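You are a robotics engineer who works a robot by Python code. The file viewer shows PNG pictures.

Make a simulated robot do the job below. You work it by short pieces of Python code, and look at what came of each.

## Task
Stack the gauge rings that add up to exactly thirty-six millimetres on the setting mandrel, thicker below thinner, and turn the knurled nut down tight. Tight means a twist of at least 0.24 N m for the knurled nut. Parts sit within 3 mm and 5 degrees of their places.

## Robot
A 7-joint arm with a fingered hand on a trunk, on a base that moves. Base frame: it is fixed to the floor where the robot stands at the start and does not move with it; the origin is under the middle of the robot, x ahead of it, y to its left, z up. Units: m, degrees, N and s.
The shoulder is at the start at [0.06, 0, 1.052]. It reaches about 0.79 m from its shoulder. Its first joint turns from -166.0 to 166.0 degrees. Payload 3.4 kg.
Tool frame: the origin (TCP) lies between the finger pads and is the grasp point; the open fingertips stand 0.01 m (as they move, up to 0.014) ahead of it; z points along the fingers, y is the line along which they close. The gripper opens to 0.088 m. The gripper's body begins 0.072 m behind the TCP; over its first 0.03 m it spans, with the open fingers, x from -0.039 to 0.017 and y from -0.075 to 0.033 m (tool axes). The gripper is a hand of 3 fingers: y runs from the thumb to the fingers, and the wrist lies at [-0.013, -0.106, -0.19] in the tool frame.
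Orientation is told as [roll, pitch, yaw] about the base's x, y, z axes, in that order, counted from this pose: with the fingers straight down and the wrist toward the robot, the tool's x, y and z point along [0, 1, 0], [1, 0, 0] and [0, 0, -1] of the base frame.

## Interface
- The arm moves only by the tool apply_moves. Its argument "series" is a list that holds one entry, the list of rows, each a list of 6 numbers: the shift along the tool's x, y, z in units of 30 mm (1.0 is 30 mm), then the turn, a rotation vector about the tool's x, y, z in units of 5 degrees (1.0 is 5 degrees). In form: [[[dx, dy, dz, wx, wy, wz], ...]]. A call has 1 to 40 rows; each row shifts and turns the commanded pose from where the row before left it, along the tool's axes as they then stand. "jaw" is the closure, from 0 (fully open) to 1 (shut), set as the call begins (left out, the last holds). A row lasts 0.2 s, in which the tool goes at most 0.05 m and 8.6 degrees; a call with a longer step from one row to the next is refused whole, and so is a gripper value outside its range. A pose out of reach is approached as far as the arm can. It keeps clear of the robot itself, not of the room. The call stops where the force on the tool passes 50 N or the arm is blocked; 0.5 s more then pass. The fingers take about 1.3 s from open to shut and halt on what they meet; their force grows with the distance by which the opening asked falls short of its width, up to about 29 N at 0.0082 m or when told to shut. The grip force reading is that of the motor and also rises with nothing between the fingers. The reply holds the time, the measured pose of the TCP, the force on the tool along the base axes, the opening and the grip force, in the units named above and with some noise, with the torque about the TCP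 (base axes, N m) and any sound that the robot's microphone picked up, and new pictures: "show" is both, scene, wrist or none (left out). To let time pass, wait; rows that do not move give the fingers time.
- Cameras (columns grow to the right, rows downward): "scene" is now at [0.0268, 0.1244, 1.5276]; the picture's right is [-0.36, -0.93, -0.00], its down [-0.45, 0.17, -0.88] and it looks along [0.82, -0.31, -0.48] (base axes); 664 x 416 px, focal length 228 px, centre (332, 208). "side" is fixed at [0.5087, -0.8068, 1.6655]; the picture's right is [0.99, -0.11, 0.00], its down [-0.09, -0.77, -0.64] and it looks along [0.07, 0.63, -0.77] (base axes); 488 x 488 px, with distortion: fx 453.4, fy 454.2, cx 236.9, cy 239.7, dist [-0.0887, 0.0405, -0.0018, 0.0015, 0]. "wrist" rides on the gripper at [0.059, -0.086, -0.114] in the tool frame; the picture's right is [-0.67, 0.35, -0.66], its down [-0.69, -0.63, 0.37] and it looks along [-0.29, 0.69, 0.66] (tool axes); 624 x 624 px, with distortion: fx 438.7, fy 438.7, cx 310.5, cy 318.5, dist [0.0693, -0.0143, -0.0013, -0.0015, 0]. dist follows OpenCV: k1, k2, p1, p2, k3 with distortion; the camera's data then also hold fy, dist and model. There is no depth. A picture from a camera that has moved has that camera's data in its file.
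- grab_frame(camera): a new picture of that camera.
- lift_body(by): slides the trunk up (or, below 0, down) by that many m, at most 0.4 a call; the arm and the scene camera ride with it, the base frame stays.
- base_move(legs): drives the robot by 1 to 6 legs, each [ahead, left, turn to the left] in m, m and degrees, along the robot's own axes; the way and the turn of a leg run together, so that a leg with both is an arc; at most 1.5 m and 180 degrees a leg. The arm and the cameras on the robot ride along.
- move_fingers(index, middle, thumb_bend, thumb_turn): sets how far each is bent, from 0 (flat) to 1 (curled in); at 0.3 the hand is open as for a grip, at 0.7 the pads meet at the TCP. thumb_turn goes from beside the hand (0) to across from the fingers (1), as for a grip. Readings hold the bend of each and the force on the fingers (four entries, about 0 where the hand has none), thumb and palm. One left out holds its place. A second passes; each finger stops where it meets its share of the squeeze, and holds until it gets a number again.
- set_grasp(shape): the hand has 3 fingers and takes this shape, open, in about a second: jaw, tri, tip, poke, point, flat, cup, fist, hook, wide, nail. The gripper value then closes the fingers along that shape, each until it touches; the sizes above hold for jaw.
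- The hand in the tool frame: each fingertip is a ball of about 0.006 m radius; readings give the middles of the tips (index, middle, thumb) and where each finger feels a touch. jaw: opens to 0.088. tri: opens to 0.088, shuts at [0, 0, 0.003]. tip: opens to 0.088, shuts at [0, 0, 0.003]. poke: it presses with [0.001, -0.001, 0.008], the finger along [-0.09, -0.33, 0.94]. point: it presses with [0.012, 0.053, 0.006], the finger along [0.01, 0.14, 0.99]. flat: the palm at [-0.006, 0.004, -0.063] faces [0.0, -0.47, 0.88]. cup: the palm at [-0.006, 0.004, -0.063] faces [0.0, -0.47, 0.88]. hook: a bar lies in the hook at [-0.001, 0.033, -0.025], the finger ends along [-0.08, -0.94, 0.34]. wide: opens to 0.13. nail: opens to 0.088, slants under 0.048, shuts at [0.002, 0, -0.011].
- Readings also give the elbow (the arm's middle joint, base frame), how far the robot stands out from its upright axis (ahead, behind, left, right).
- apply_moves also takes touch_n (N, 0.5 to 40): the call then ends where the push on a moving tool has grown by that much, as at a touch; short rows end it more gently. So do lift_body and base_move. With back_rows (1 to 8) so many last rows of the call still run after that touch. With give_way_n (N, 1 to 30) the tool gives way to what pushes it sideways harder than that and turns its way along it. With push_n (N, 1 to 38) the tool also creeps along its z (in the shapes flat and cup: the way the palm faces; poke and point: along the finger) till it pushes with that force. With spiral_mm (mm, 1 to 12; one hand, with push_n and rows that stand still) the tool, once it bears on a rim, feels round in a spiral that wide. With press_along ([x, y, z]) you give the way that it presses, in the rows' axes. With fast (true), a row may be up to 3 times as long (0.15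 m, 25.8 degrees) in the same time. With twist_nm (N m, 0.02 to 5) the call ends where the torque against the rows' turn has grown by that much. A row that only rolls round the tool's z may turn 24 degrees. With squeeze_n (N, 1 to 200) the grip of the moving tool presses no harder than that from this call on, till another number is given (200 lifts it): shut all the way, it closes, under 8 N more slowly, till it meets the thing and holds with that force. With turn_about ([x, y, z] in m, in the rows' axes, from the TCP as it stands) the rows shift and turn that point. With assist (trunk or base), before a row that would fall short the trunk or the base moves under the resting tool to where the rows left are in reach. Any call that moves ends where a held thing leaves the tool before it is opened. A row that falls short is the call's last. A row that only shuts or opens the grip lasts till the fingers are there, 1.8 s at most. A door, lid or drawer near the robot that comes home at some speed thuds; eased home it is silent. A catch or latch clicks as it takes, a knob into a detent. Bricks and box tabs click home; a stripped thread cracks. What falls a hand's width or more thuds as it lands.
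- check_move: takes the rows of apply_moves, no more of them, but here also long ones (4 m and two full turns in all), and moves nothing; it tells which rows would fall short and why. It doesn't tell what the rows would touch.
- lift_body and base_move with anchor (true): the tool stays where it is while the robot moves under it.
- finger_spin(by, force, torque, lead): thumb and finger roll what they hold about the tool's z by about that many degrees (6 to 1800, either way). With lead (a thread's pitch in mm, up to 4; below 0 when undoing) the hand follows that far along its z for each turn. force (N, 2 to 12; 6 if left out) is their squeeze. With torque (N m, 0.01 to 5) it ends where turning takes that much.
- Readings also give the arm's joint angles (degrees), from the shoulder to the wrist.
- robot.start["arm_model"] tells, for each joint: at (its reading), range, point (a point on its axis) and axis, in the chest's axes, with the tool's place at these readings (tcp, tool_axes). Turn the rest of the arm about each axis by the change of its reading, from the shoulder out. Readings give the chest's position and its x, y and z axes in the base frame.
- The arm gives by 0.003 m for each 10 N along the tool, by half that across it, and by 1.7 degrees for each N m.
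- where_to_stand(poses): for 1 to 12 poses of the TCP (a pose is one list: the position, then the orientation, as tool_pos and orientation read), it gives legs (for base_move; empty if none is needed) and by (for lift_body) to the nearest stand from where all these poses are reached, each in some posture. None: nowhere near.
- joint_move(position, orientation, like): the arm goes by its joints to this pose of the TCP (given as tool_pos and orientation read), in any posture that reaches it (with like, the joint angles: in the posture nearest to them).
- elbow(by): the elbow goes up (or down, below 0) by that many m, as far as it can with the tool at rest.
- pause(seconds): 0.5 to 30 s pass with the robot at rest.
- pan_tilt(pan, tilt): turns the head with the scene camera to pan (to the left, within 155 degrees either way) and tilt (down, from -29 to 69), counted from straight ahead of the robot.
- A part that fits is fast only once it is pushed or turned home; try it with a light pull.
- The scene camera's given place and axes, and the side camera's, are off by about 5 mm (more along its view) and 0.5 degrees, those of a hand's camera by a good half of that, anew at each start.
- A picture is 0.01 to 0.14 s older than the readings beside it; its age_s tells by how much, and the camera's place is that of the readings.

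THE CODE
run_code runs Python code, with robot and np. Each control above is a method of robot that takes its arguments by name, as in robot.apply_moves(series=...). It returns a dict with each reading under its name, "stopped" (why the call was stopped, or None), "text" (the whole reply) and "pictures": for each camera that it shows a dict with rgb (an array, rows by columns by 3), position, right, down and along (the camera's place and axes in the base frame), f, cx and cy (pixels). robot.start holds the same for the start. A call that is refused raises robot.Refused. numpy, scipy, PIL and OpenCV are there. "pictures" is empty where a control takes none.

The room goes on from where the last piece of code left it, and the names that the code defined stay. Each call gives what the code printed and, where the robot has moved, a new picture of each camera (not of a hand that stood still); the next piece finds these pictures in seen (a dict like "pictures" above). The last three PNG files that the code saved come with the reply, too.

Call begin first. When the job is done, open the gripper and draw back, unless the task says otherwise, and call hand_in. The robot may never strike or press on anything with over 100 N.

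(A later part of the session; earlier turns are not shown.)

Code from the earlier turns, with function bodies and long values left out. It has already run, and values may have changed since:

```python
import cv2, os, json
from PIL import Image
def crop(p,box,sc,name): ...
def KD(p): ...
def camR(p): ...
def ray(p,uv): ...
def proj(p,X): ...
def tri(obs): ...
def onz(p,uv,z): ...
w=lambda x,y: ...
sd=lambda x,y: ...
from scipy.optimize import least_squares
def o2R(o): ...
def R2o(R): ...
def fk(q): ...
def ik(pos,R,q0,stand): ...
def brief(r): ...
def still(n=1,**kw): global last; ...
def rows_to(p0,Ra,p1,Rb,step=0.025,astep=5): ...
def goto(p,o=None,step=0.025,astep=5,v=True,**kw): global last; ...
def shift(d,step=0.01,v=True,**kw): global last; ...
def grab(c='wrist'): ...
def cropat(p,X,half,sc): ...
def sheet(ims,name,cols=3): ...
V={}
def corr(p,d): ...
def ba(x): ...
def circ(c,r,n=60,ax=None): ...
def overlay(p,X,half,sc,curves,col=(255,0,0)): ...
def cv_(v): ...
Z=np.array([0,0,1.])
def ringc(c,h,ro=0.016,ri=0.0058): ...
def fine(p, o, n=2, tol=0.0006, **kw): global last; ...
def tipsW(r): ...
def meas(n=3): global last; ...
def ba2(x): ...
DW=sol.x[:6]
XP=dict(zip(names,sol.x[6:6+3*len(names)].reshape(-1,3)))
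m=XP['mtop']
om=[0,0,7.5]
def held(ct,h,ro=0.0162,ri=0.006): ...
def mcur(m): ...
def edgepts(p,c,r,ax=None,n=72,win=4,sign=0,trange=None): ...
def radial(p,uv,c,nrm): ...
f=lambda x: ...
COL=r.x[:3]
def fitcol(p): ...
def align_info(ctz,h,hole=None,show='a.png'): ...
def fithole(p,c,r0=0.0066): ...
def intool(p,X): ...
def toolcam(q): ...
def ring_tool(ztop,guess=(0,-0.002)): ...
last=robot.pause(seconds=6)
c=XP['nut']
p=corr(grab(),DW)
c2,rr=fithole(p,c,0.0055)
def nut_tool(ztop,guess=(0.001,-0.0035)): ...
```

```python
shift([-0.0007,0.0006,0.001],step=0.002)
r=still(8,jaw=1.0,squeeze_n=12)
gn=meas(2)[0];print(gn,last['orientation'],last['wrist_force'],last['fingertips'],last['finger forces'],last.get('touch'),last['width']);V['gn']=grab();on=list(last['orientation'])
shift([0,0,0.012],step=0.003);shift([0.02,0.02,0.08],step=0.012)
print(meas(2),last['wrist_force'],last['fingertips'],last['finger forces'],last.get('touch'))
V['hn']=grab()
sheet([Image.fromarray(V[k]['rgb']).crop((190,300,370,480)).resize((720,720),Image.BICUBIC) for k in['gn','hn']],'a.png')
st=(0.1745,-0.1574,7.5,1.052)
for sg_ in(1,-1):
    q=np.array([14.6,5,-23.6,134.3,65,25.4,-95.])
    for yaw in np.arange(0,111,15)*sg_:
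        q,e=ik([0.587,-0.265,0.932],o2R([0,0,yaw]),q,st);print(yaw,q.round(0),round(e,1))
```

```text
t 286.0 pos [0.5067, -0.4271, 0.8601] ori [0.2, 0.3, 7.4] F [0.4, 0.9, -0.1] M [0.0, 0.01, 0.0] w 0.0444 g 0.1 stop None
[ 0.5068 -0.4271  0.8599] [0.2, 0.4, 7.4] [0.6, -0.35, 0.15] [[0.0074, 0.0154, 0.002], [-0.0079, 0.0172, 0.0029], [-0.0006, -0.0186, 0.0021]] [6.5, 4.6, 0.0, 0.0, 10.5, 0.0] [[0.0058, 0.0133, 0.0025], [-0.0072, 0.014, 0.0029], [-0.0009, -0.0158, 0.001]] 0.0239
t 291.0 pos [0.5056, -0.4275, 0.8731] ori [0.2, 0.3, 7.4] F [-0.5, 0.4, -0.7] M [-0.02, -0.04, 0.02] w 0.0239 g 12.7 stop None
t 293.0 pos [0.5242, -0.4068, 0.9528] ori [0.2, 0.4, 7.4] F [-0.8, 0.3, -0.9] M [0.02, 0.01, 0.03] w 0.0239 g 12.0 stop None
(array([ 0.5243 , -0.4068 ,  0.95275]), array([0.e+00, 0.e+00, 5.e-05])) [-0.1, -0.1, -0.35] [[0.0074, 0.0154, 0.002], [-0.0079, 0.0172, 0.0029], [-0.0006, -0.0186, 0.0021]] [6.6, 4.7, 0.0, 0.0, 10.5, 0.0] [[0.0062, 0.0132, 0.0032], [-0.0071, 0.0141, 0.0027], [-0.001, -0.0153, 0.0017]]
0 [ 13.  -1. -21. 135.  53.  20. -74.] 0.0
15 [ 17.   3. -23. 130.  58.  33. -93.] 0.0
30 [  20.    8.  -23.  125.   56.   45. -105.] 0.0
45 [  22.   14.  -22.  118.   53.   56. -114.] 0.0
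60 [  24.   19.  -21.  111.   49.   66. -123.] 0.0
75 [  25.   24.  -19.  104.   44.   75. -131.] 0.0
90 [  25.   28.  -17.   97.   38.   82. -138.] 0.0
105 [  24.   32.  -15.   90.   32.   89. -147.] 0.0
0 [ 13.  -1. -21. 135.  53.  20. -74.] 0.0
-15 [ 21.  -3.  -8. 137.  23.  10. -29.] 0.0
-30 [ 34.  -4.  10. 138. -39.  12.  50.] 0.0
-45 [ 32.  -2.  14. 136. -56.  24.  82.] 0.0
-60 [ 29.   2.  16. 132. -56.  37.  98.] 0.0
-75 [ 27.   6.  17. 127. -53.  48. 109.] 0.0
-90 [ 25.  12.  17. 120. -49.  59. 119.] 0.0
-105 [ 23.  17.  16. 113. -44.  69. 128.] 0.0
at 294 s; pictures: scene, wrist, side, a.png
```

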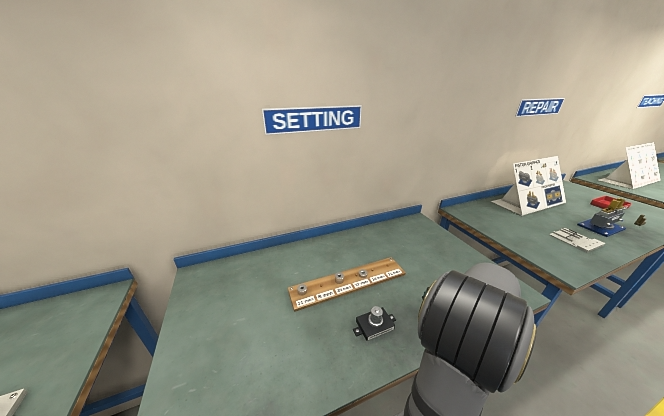

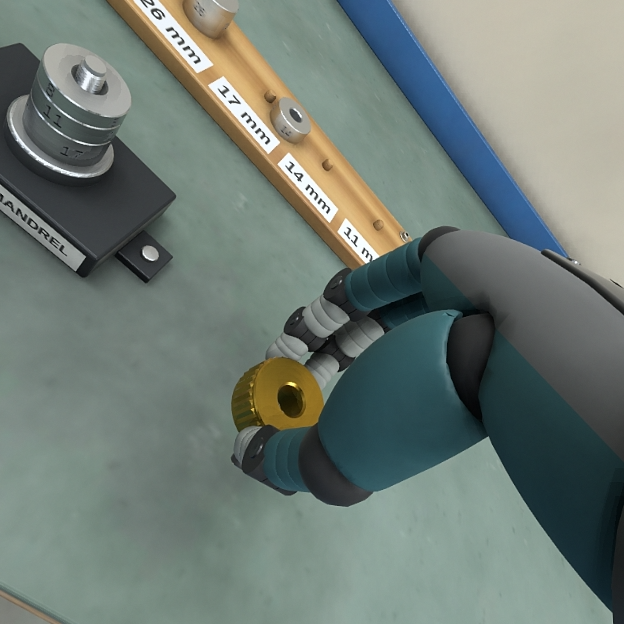

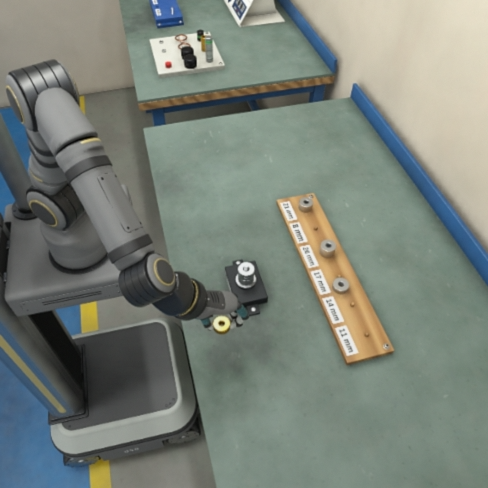

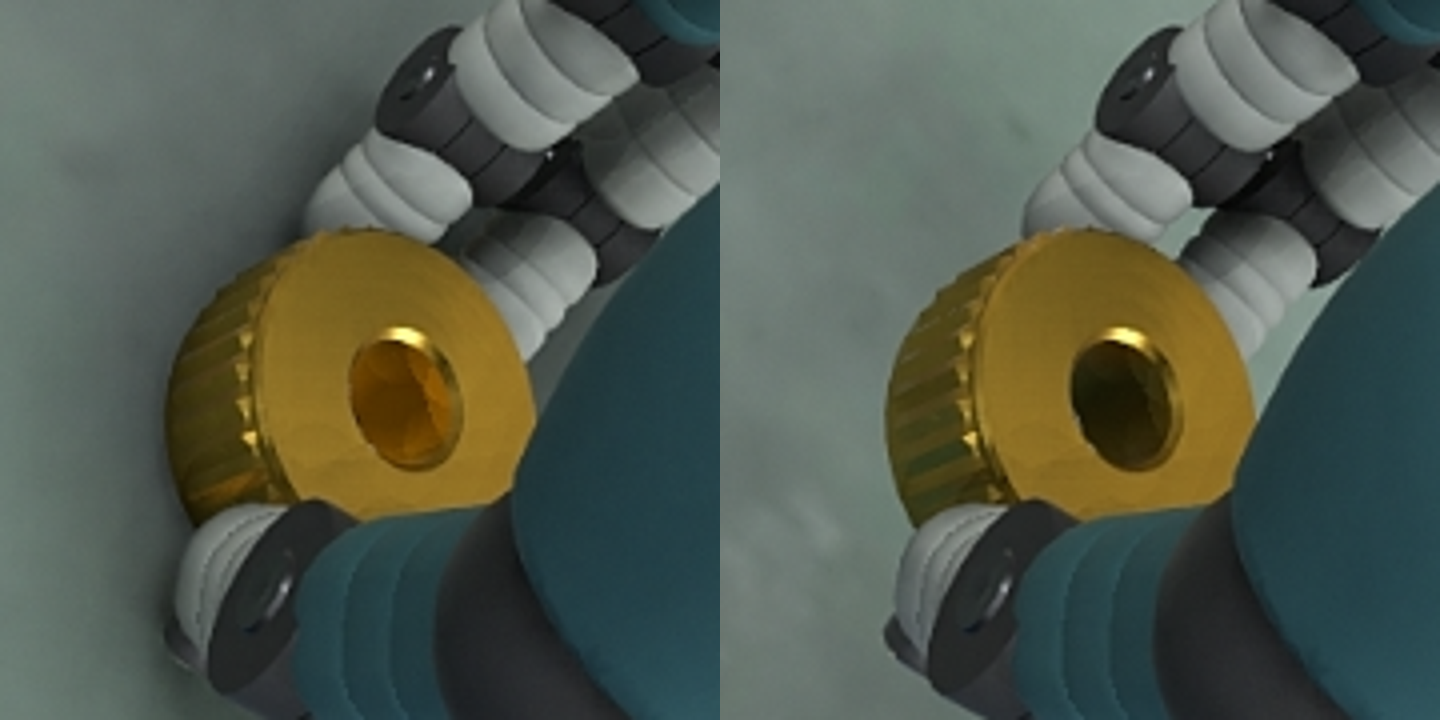

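```python
goto([0.586,-0.266,0.965],[0.1,0.2,50],step=0.012,astep=5);goto([0.586,-0.265,0.96],[0.1,0.2,100],astep=5)
goto([0.5858,-0.2645,0.942],[0.1,0.2,100],step=0.003);print(last['joint angles'])
off,p=align_info(-0.0042,.014)
for k in['bL','bR']:print(k,proj(p,XP[k])[0].round(1))
```

```text
t 297.0 pos [0.586, -0.2658, 0.9628] ori [-0.2, 0.5, 49.9] F [-0.2, 0.4, -1.4] M [-0.01, 0.01, -0.01] w 0.0239 g 11.9 stop None
t 299.6 pos [0.587, -0.2653, 0.9611] ori [0.2, 0.0, 99.9] F [0.2, 0.6, -0.8] M [-0.01, -0.01, 0.0] w 0.0238 g 11.6 stop None
t 301.4 pos [0.5863, -0.2641, 0.9419] ori [0.2, 0.0, 99.9] F [-0.2, -0.2, -1.1] M [-0.02, 0.0, 0.04] w 0.0238 g 12.2 stop None
[31.4, 29.2, -7.6, 91.8, 30.6, 86.5, -140.4]
tcp [0.5861, -0.2641, 0.9418] [0.3, 0.0, 99.9] F [0.05, -0.05, -0.75] collar [ 0.5864 -0.2668] hole [ 0.5869 -0.2662  0.0054] off mm [-0.5 -0.6]
bL [235.3 355.9]
bR [ 64.4 588.7]
at 302 s; pictures: scene, wrist, side, a.png
```

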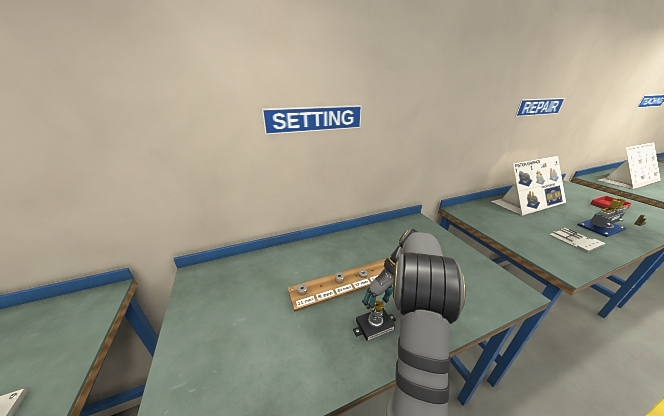

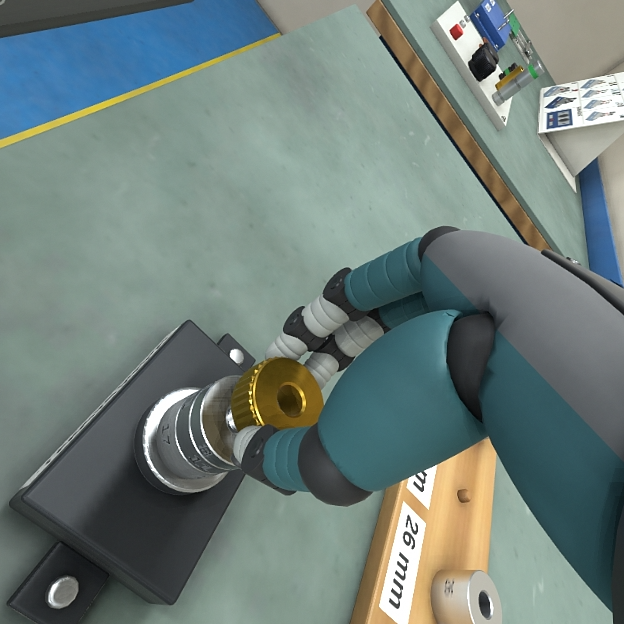

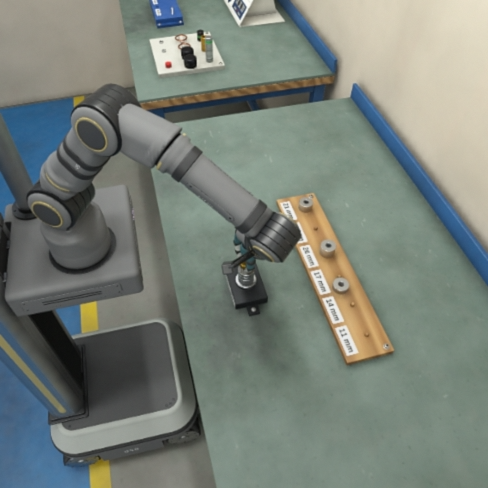

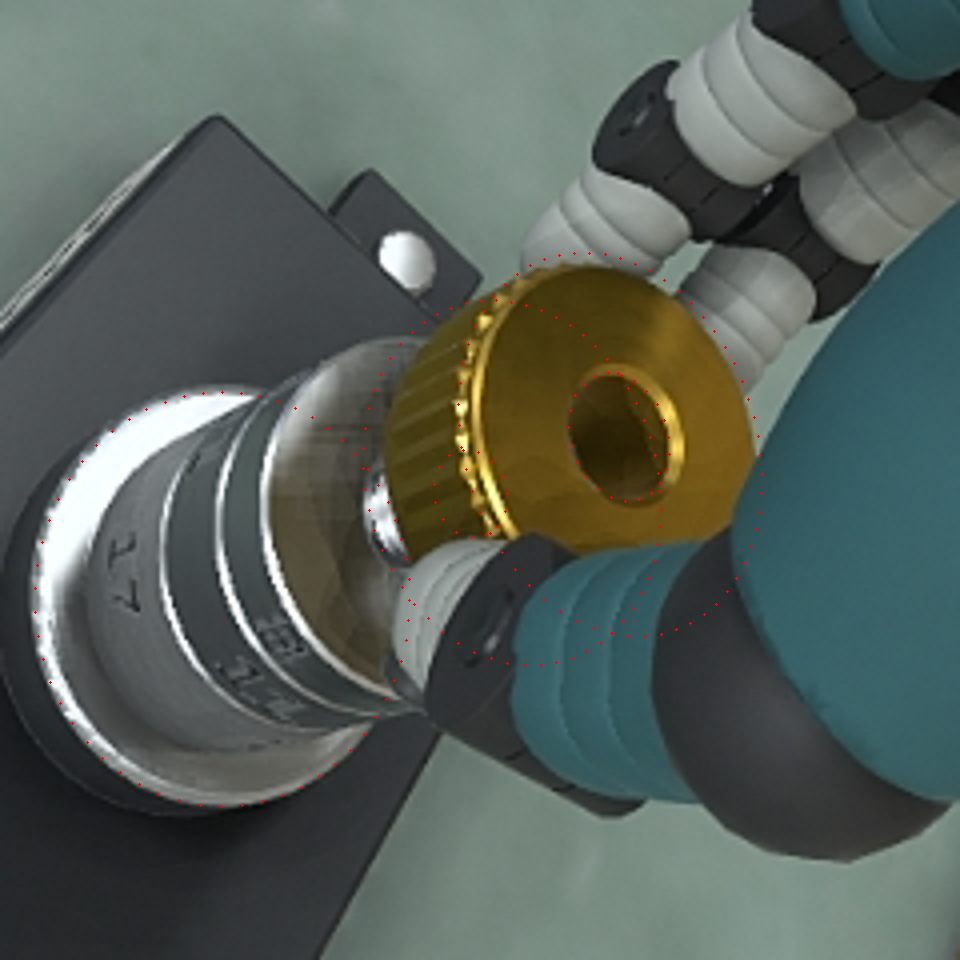

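```python
shift([-0.0007,-0.0009,-0.003],step=0.001)
off,p=align_info(-0.0042,.014,show=None)
shift([0,0,-0.012],step=0.001,touch_n=3)
off,p=align_info(-0.0042,.014);print(last['text'])
```

```text
t 303.4 pos [0.5857, -0.2649, 0.9383] ori [0.3, 0.0, 99.9] F [-0.6, 0.1, -0.7] M [0.01, -0.05, 0.01] w 0.0238 g 12.4 stop None
tcp [0.5857, -0.2648, 0.9382] [0.3, 0.0, 99.9] F [0.35, 0.35, -0.4] collar [ 0.5854 -0.2675] hole [ 0.586  -0.2668  0.0059] off mm [-0.6 -0.7]
t 306.3 pos [0.5848, -0.2664, 0.9359] ori [0.3, 0.0, 99.9] F [0.8, 0.0, -0.6] M [0.02, 0.0, 0.03] w 0.0233 g 12.1 stop stopped in row 7: the force on the tool changed by as much as was asked; the commanded pose now lies on the row's line, as far along as the tool got
tcp [0.5848, -0.2664, 0.9359] [0.3, 0.0, 99.9] F [1.4, -0.3, -0.45] collar [ 0.5862 -0.2671] hole [ 0.5854 -0.2682  0.0054] off mm [0.8 1.2]
clock: 307.4
tool_pos: [0.5848, -0.2664, 0.9359]
orientation: [0.3, 0.0, 99.9]
wrist_force: [1.8, -0.9, -0.9]
mean force: [0.37, -0.32, -0.44]
moment: [0.01, 0.04, 0.03]
width: 0.0233
grip_force: 11.8
shape: tri
bend: [0.61, 0.61, 0.58, 1.0]
finger forces: [5.4, 5.9, 0.1, 0.0, 10.9, 0.1]
fingertips: [[0.0073, 0.0169, 0.0025], [-0.0062, 0.0172, 0.0016], [-0.0006, -0.0186, 0.0021]]
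touch: [[0.0061, 0.0124, 0.0028], [-0.0071, 0.0132, 0.0017], [-0.0001, -0.0144, 0.0013]]
joint angles: [31.6, 29.8, -7.5, 92.5, 30.6, 85.6, -141.0]
elbow: [0.3797, -0.2191, 1.2597]
trunk travel left (down, up): [-0.525, 0.065]
robot x, y, heading: [0.1745, -0.1574, 7.5]
stands out: [0.459, 0.271, 0.264, 0.328]
chest position: [0.1755, -0.1567, 1.053]
chest axes: [[0.9907, 0.1359, 0.0001], [-0.1359, 0.9907, -0.0001], [-0.0002, 0.0, 1.0]]
head pan, tilt: [-21.0, 28.8]
at 307 s; pictures: scene, wrist, side, a.png
```

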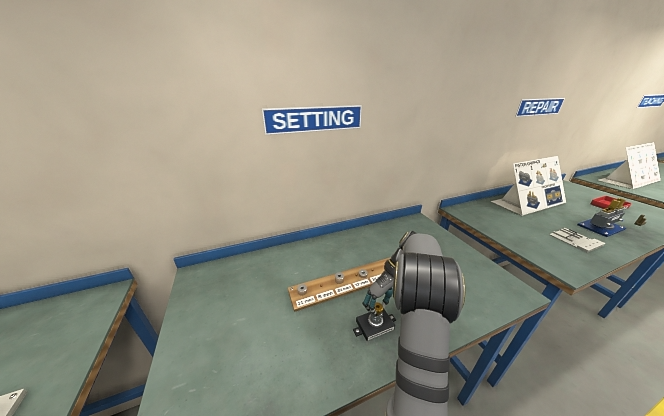

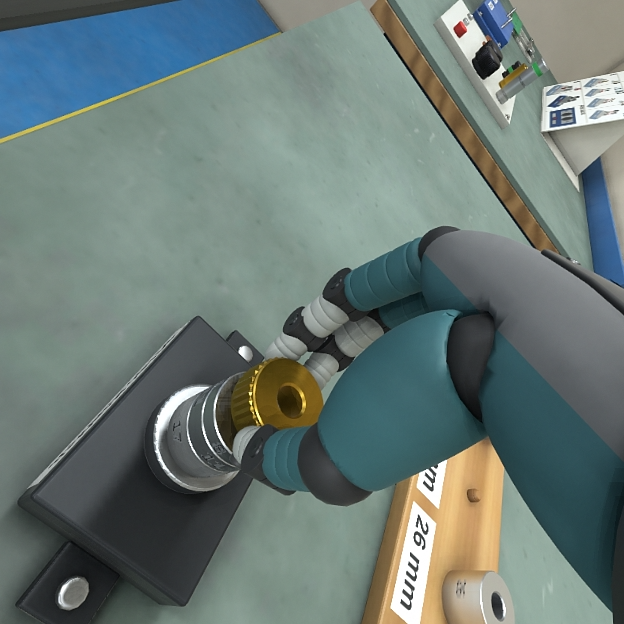

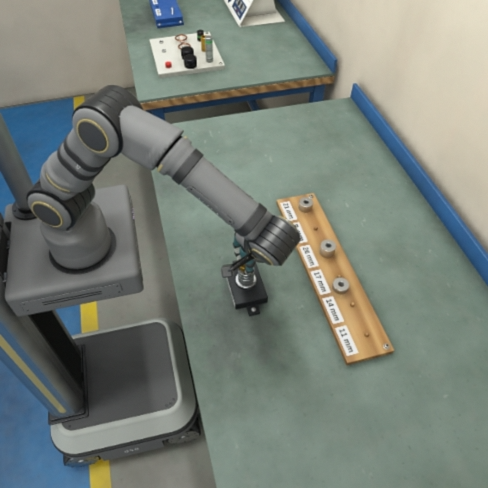

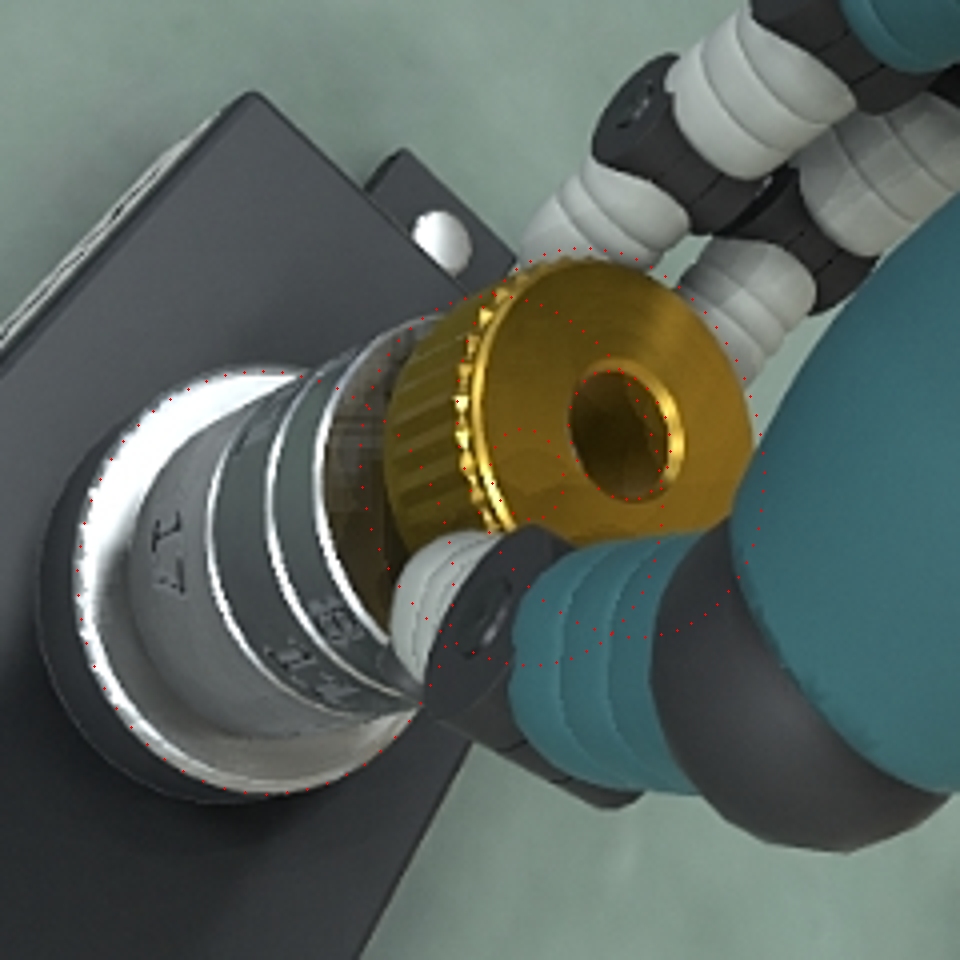

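```python
shift([0.0006,0.0007,0],step=0.001)
r=still(8,push_n=4);brief(r)
off,p=align_info(-0.0042,.014)
for d in([0.0012,0,0],[-0.0024,0,0],[0.0012,0.0012,0],[0,-0.0024,0],[0,0.0012,0]):
    shift(d,step=0.0012,v=False);meas(2);print(d,last['tool_pos'],last['wrist_force'],last['moment'])
```

```text
t 307.7 pos [0.585, -0.2664, 0.9358] ori [0.3, 0.0, 99.9] F [-0.7, 1.1, -0.6] M [0.0, 0.02, 0.02] w 0.0233 g 12.5 stop None
t 309.4 pos [0.5852, -0.2664, 0.9354] ori [0.3, 0.0, 99.9] F [-1.6, 0.4, 2.9] M [0.03, 0.01, 0.01] w 0.0233 g 11.8 stop None
tcp [0.5852, -0.2664, 0.9354] [0.3, 0.0, 99.9] F [-2.65, 0.6, 2.75] collar [ 0.5861 -0.2671] hole [ 0.5857 -0.2678  0.0054] off mm [0.5 0.6]
[0.0012, 0, 0] [0.5874, -0.265, 0.9355] [-4.25, -1.3, 4.55] [-0.01, 0.015, 0.005]
[-0.0024, 0, 0] [0.585, -0.26485, 0.9355] [-0.15, -0.75, 3.3] [-0.01, 0.02, -0.01]
[0.0012, 0.0012, 0] [0.5852, -0.2647, 0.9356] [-1.55, -1.55, 4.0] [0.01, -0.015, -0.005]
[0, -0.0024, 0] [0.5852, -0.265, 0.9357] [-1.4, 1.7, 3.2] [0.03, 0.005, 0.005]
[0, 0.0012, 0] [0.5853, -0.2649, 0.93565] [-2.45, 0.45, 2.95] [0.035, 0.02, -0.005]
at 318 s; pictures: scene, wrist, side, a.png
```

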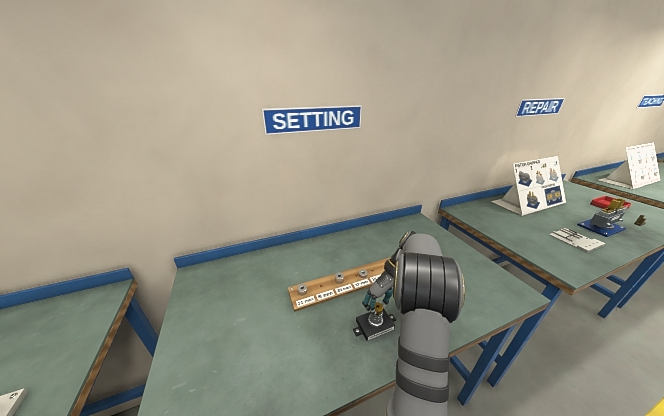

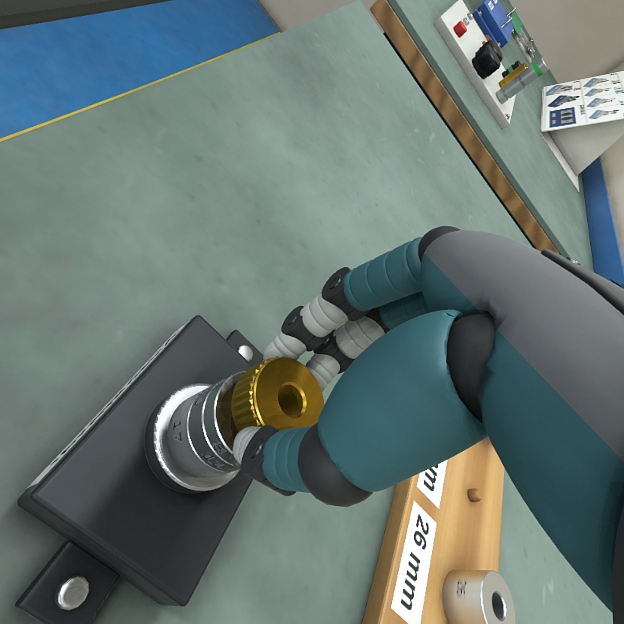

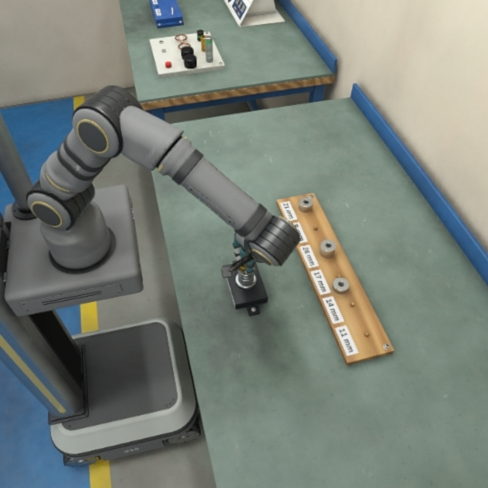

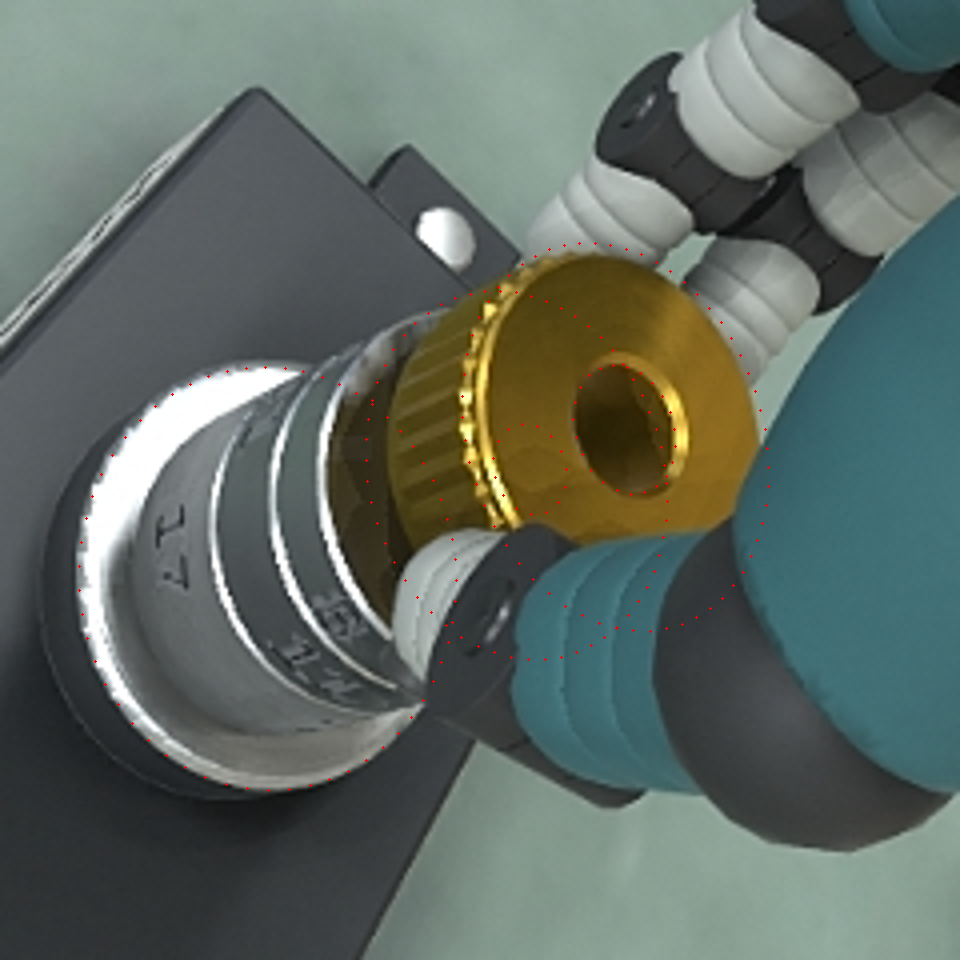

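```python
shift([-0.001,0,0],step=0.001,v=False)
def turn(deg,n=None,**kw):
    global last
    n=n or int(np.ceil(abs(deg)/5))
    last=robot.apply_moves(series=[[[0,0,0,0,0,deg/n/5]]*n],**kw);t=last['text'].split('head pan')[1].split('\n',1)[1:] 
    st=last['stopped'];meas(2);print('turn',deg,'pos',last['tool_pos'],'ori',last['orientation'],'F',last['wrist_force'],'M',last['moment'],'ff',last['finger forces'],st,t)
for i in range(3):
    turn(33,push_n=4,twist_nm=0.15,turn_about=[0,-0.001,0])
off,p=align_info(-0.0042,.014)
```

```text
turn 33 pos [0.5852, -0.26495, 0.93485] ori [0.1, 0.0, 67.3] F [-1.15, 1.35, 3.75] M [-0.005, 0.035, 0.03] ff [7.5, 4.9, 0.1, 0.0, 10.6, 0.0] None []
turn 33 pos [0.5863, -0.2644, 0.9348] ori [-0.1, 0.2, 34.2] F [-0.7, 2.75, 3.2] M [0.01, 0.0, 0.005] ff [7.3, 5.6, 0.0, 0.0, 10.9, 0.1] None []
turn 33 pos [0.58705, -0.2643, 0.9346] ori [-0.15, 0.1, 1.45] F [2.6, 5.05, 2.4] M [0.01, -0.015, 0.02] ff [7.8, 4.9, 0.0, 0.1, 10.6, 0.0] None []
tcp [0.5872, -0.2644, 0.9345] [-0.2, 0.0, 1.2] F [0.05, 3.75, 3.3] collar [ 0.5864 -0.2649] hole [ 0.5856 -0.2651  0.0057] off mm [0.8 0.3]
at 328 s; pictures: scene, wrist, side, a.png
```

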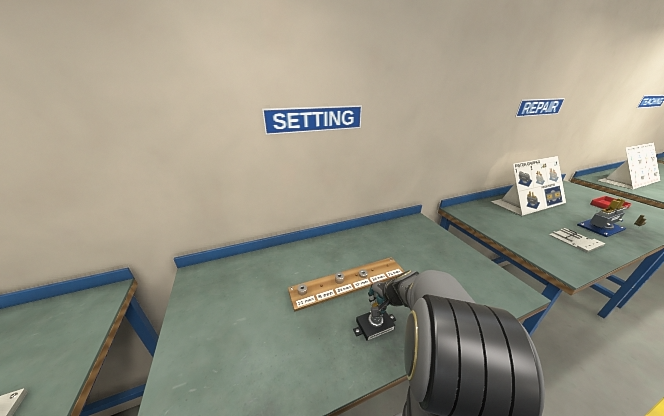

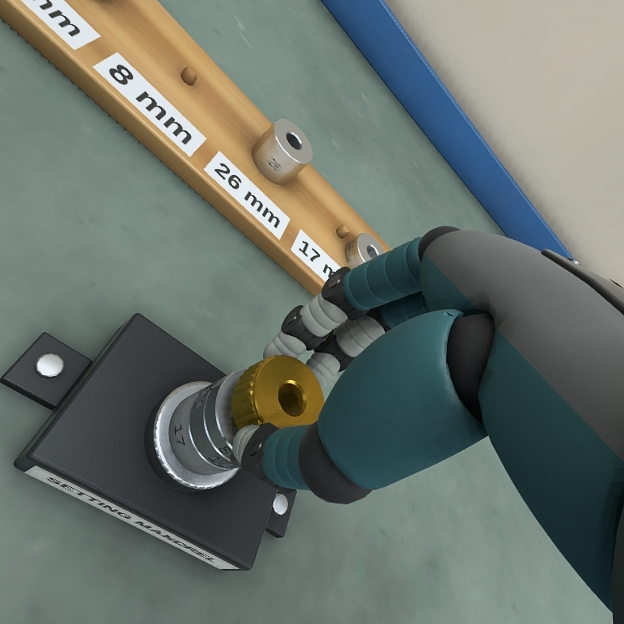

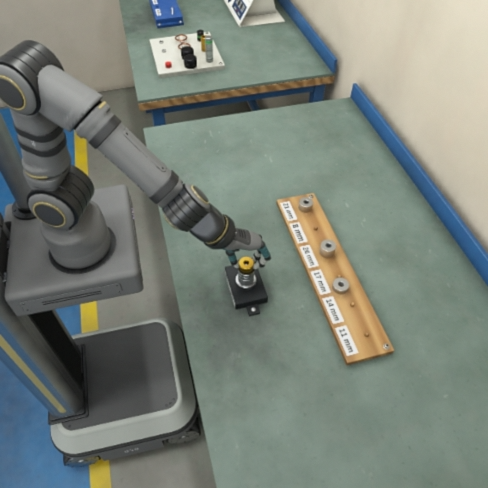

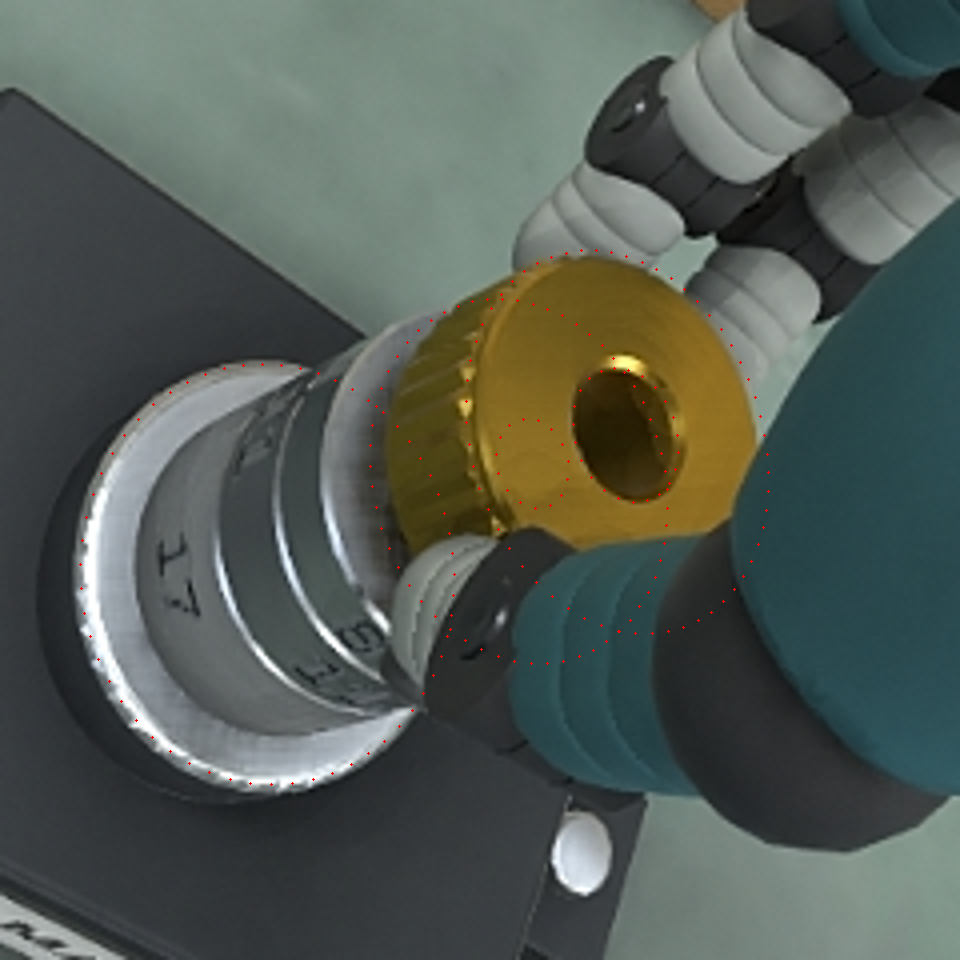

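```python
shift([0,0.0012,0],step=0.001,v=False);meas(2);print(last['tool_pos'],last['wrist_force'])
for i in range(7):
    shift([0,0,0.0006],v=False);meas(2);print(last['tool_pos'],last['wrist_force'],last['moment'])
    if last['wrist_force'][2]<-2.0:break
```

```text
[0.587, -0.2643, 0.9348] [2.5, 3.95, 0.85]
[0.587, -0.264, 0.9349] [2.9, 1.8, 0.45] [0.02, 0.0, 0.0]
[0.587, -0.264, 0.9349] [2.05, 1.85, 1.0] [0.025, 0.01, 0.0]
[0.5854, -0.2649, 0.93505] [-0.9, 1.25, -1.55] [-0.015, 0.015, -0.02]
[0.5857, -0.2649, 0.9352] [0.9, 1.4, -1.6] [-0.02, -0.02, -0.03]
[0.5855, -0.265, 0.9353] [1.7, 2.75, -2.8] [-0.035, -0.01, -0.04]
at 337 s; pictures: scene, wrist, side
```

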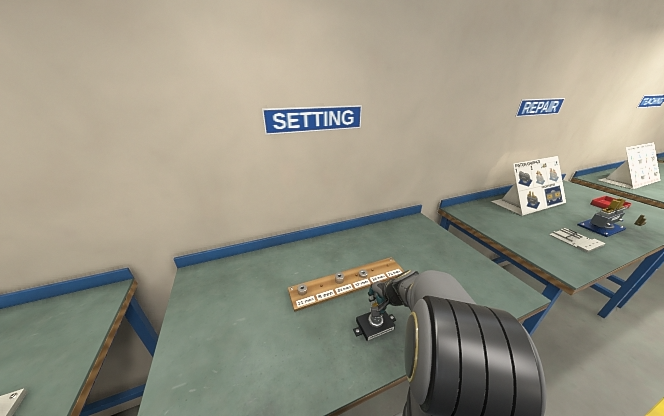

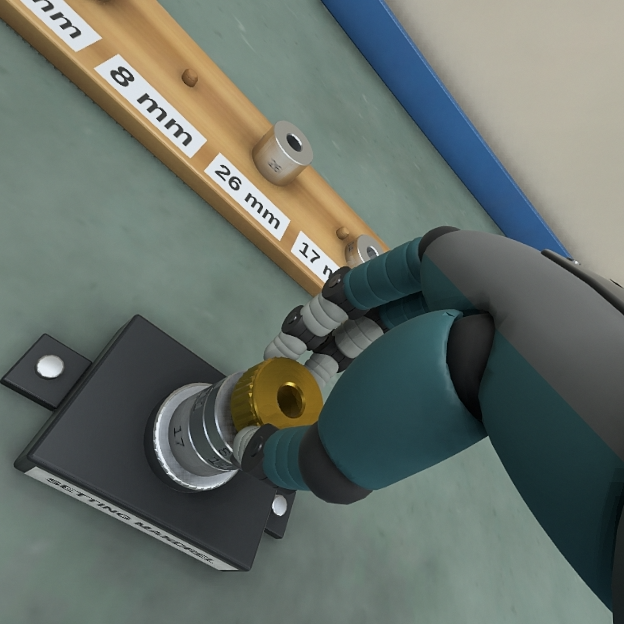

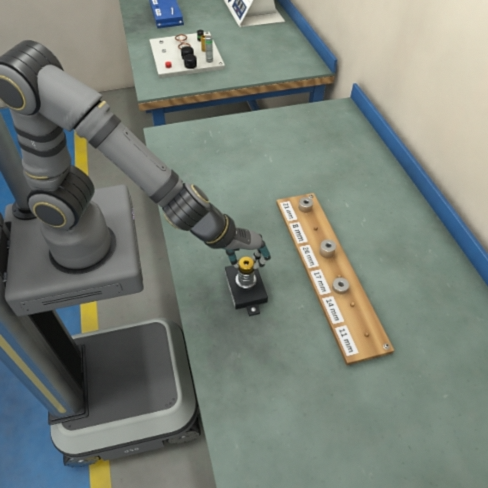

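```python
import time; t0=time.time()
shift([0.0003,0.0005,-0.0015],step=0.001,v=False);meas(1);print(last['tool_pos'],last['wrist_force'])
def regrip(z,yaw=100,sq=10,xy=(0.5850,-0.2650)):
    global last
    still(3,jaw=0.53);meas(1)
    goto([xy[0],xy[1],z],[0,0,yaw],astep=8,v=False);meas(1)
    e=np.array([xy[0],xy[1],z])-last['tool_pos']
    if np.abs(e).max()>0.0009:shift(e*0.7,v=False)
    still(3,jaw=1.0,squeeze_n=sq);meas(2)
    print('grip',last['tool_pos'],last['orientation'],'F',last['wrist_force'],'w',last['width'],'ff',last['finger forces'])
regrip(0.9345)
turn(95,push_n=3,twist_nm=0.12,turn_about=[0,-0.001,0])
print(time.time()-t0)
```

```text
[0.5856, -0.2648, 0.9349] [2.2, 2.1, -1.0]
grip [0.5855, -0.2648, 0.9352] [0.45, 0.0, 99.6] F [-0.75, 0.8, 0.2] w 0.0216 ff [4.0, 3.2, 0.1, 0.0, 5.8, 0.1]
turn 95 pos [0.5871, -0.2659, 0.9341] ori [0.0, 0.1, 4.6] F [0.6, -2.5, 1.6] M [-0.005, -0.015, 0.035] ff [5.4, 4.9, 0.0, 0.1, 9.5, 0.0] None []
8.914224863052368
at 352 s; pictures: scene, wrist, side
```

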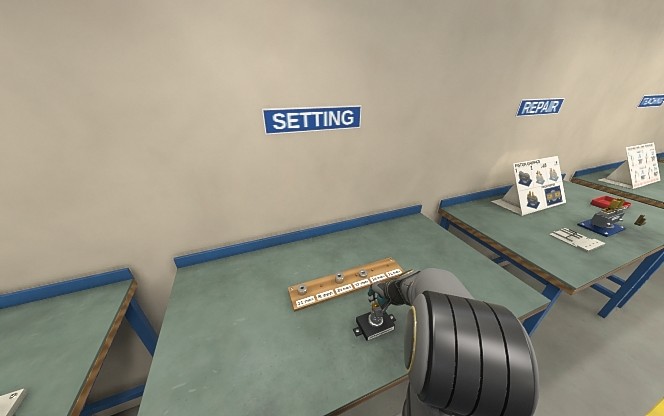

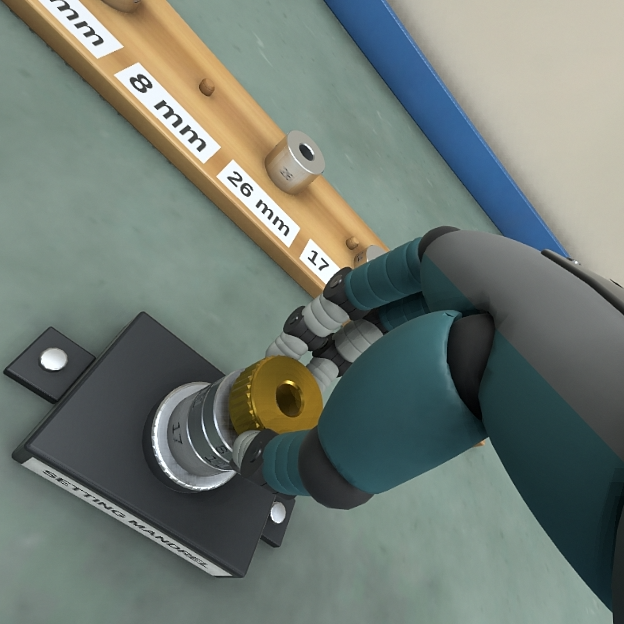

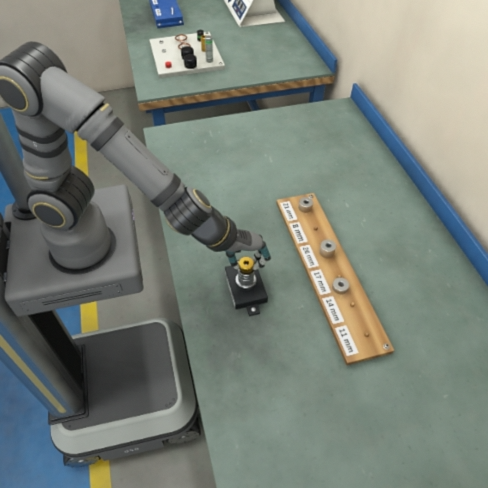

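```python
def nutz(save=None):
    p=corr(grab(),DW);cc,_=fitcol(p)
    hsv=cv2.cvtColor(p['rgb'],cv2.COLOR_RGB2HSV)
    sat=dict(p);sat['rgb']=np.repeat(hsv[...,1:2],3,2)
    z0=last['tool_pos'][2]+0.004
    c=np.r_[cc,z0]
    for it in range(2):
        e=edgepts(p,c,0.0058,win=4,n=48,sign=1);uv=e[e[:,2]>4,:2]
        r=least_squares(lambda x:(radial(p,uv,np.r_[x[:2],c[2]],Z)-x[2])*1000,np.r_[c[:2],.0058],loss='cauchy',f_scale=0.25,x_scale=1e-3)
        u=proj(p,np.r_[r.x[:2],c[2]])[0];o,d=ray(p,u);t=((cc-o[:2])@d[:2])/(d[:2]@d[:2]);c=np.r_[cc,o[2]+t*d[2]]
    if save:overlay(p,c-Z*.02,100,4.5,[circ(c,.0148),circ(c,r.x[2],24),circ(c-Z*.014,.0148),circ(np.r_[cc,.917],.0162)]).save(save)
    return round(c[2],4)
zn=nutz();print(zn);total=194
z=0.9340
for i in range(4):
    regrip(z);turn(95,push_n=3,twist_nm=0.12,turn_about=[0,-0.001,0]);total+=95
    print('total',total,'nut top',nutz('a.png'));z-=0.0004
    if last['orientation'][2]>10:break
```

```text
0.9376
grip [0.58525, -0.26435, 0.9335] [0.2, -0.1, 99.9] F [-0.2, 0.75, -0.2] w 0.0243 ff [3.2, 4.2, 0.1, 0.1, 6.2, 0.1]
turn 95 pos [0.5876, -0.2655, 0.932] ori [0.1, -0.1, 5.0] F [2.8, 2.5, 2.8] M [0.0, -0.005, 0.02] ff [6.1, 5.9, 0.1, 0.0, 7.4, 0.0] None []
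total 289 nut top 0.9368
grip [0.5851, -0.2648, 0.934] [0.0, 0.2, 99.9] F [-0.35, 1.0, 0.05] w 0.024 ff [3.3, 3.9, 0.0, 0.0, 5.5, 0.0]
turn 95 pos [0.5873, -0.26515, 0.9318] ori [0.0, -0.2, 5.0] F [2.4, 3.05, 3.05] M [-0.02, 0.0, 0.01] ff [6.1, 5.1, 0.0, 0.1, 7.1, 0.1] None []
total 384 nut top 0.9361
grip [0.5862, -0.266, 0.9331] [0.2, 0.15, 99.75] F [0.55, 1.9, 0.05] w 0.0243 ff [2.9, 5.0, 0.0, 0.0, 6.1, 0.0]
turn 95 pos [0.587, -0.2657, 0.9312] ori [-0.1, -0.2, 4.8] F [2.75, 0.05, 2.45] M [-0.02, 0.01, 0.04] ff [6.0, 6.8, 0.0, 0.0, 8.5, 0.0] None []
total 479 nut top 0.9355
grip [0.5832, -0.2647, 0.9311] [0.4, 0.1, 99.8] F [-1.0, 1.1, 0.8] w 0.0236 ff [2.6, 4.1, 0.1, 0.1, 5.1, 0.0]
turn 95 pos [0.5867, -0.2648, 0.9302] ori [0.1, 0.1, 4.8] F [2.55, 4.55, 2.45] M [0.02, 0.0, 0.035] ff [4.9, 6.4, 0.1, 0.0, 7.3, 0.1] None []
total 574 nut top 0.936
at 410 s; pictures: scene, wrist, side, a.png
```

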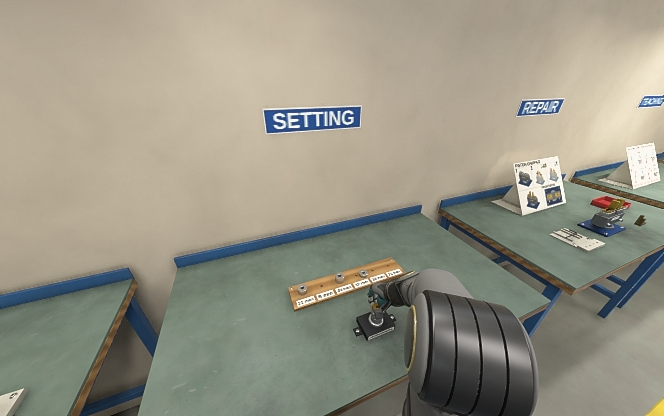

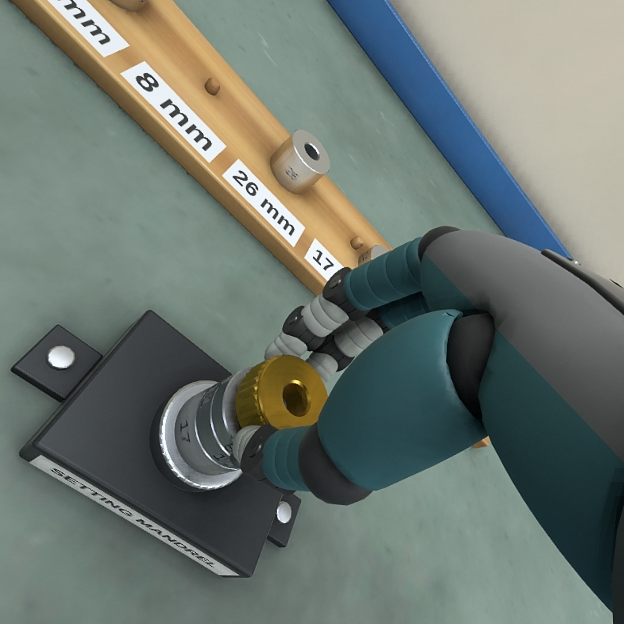

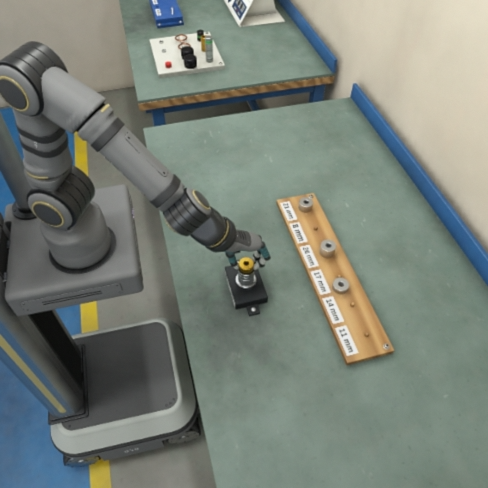

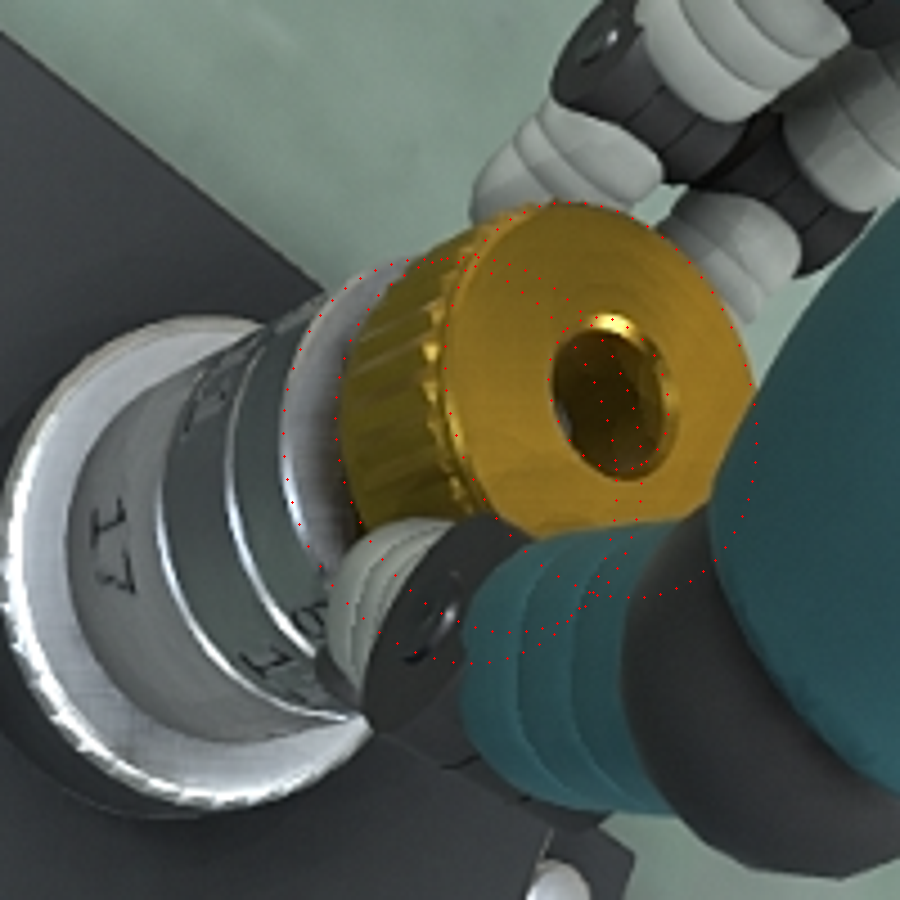

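```python
for i in range(8):
    z=0.9385-total/360*0.0015-0.0025
    regrip(z);y0=last['orientation'][2];turn(95,push_n=2.5,twist_nm=0.12,turn_about=[0,-0.001,0]);total+=y0-last['orientation'][2]
    print('total',round(total),'nut top',nutz('a.png'))
    if last['orientation'][2]>10:break
```

```text
grip [0.5838, -0.266, 0.9335] [0.1, 0.0, 99.75] F [-1.6, 2.2, -0.2] w 0.0215 ff [4.0, 5.8, 0.0, 0.0, 7.7, 0.0]
turn 95 pos [0.5862, -0.2638, 0.9322] ori [0.2, -0.2, 5.1] F [4.5, 6.65, 2.65] M [0.025, -0.045, 0.035] ff [6.2, 6.5, 0.0, 0.0, 8.1, 0.0] None []
total 669 nut top 0.9354
grip [0.5842, -0.26605, 0.9335] [0.4, 0.3, 99.8] F [-2.2, 1.3, 0.05] w 0.0221 ff [5.5, 4.2, 0.0, 0.0, 7.7, 0.1]
turn 95 pos [0.5862, -0.2648, 0.9333] ori [0.0, 0.3, 5.3] F [1.1, 6.4, 0.5] M [0.035, -0.035, 0.05] ff [7.4, 3.7, 0.0, 0.0, 8.5, 0.0] None []
total 763 nut top 0.9351
grip [0.5849, -0.265, 0.9329] [0.0, 0.0, 99.5] F [-0.8, -0.2, 0.7] w 0.0246 ff [2.8, 3.5, 0.1, 0.1, 6.1, 0.0]
turn 95 pos [0.5872, -0.2648, 0.9314] ori [0.0, -0.5, 4.6] F [2.6, 2.8, 2.9] M [0.0, 0.02, 0.045] ff [4.8, 6.2, 0.1, 0.0, 8.5, 0.0] None []
total 858 nut top 0.9354
grip [0.5853, -0.2641, 0.9319] [0.2, -0.05, 99.6] F [-0.55, 0.6, 0.8] w 0.0231 ff [3.1, 3.8, 0.1, 0.0, 6.0, 0.1]
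turn 95 pos [0.5867, -0.26425, 0.9303] ori [0.1, -0.1, 4.9] F [2.75, 2.6, 2.05] M [-0.005, -0.015, 0.01] ff [5.5, 6.5, 0.0, 0.0, 8.5, 0.1] None []
total 953 nut top 0.9349
grip [0.58525, -0.26625, 0.93255] [0.4, 0.1, 100.3] F [-2.55, 1.4, 0.1] w 0.0226 ff [4.6, 5.7, 0.0, 0.0, 8.1, 0.0]
turn 95 pos [0.5874, -0.2629, 0.93215] ori [0.1, 0.5, 5.45] F [1.45, 7.55, 0.4] M [0.025, -0.02, 0.005] ff [7.1, 5.7, 0.1, 0.0, 9.3, 0.1] None []
total 1048 nut top 0.9342
grip [0.5854, -0.2653, 0.9311] [-0.1, 0.2, 99.6] F [0.05, 0.45, -0.05] w 0.0237 ff [4.0, 6.0, 0.0, 0.0, 9.7, 0.1]
turn 95 pos [0.5858, -0.2641, 0.9291] ori [0.0, -0.4, 5.0] F [2.1, 5.05, 1.2] M [0.015, -0.035, 0.0] ff [7.0, 7.2, 0.0, 0.0, 9.7, 0.0] None []
total 1142 nut top 0.9332
grip [0.5845, -0.2651, 0.9298] [0.5, 0.0, 99.8] F [0.55, 1.6, -0.2] w 0.0244 ff [3.0, 4.6, 0.0, 0.0, 5.9, 0.1]
turn 95 pos [0.58645, -0.2645, 0.9293] ori [0.0, 0.0, 4.8] F [2.15, 3.45, 2.85] M [0.03, -0.015, 0.035] ff [5.4, 6.3, 0.0, 0.0, 7.7, 0.0] None []
total 1237 nut top 0.9338
grip [0.5839, -0.2652, 0.9315] [0.3, -0.2, 100.0] F [-0.4, 0.85, 0.15] w 0.0222 ff [3.0, 4.1, 0.0, 0.0, 5.8, 0.0]
turn 95 pos [0.5874, -0.2655, 0.929] ori [-0.1, 0.2, 5.0] F [3.95, 4.75, 2.45] M [0.04, -0.015, 0.03] ff [6.7, 6.7, 0.1, 0.0, 7.8, 0.1] None []
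total 1332 nut top 0.9326
at 528 s; pictures: scene, wrist, side, a.png
```

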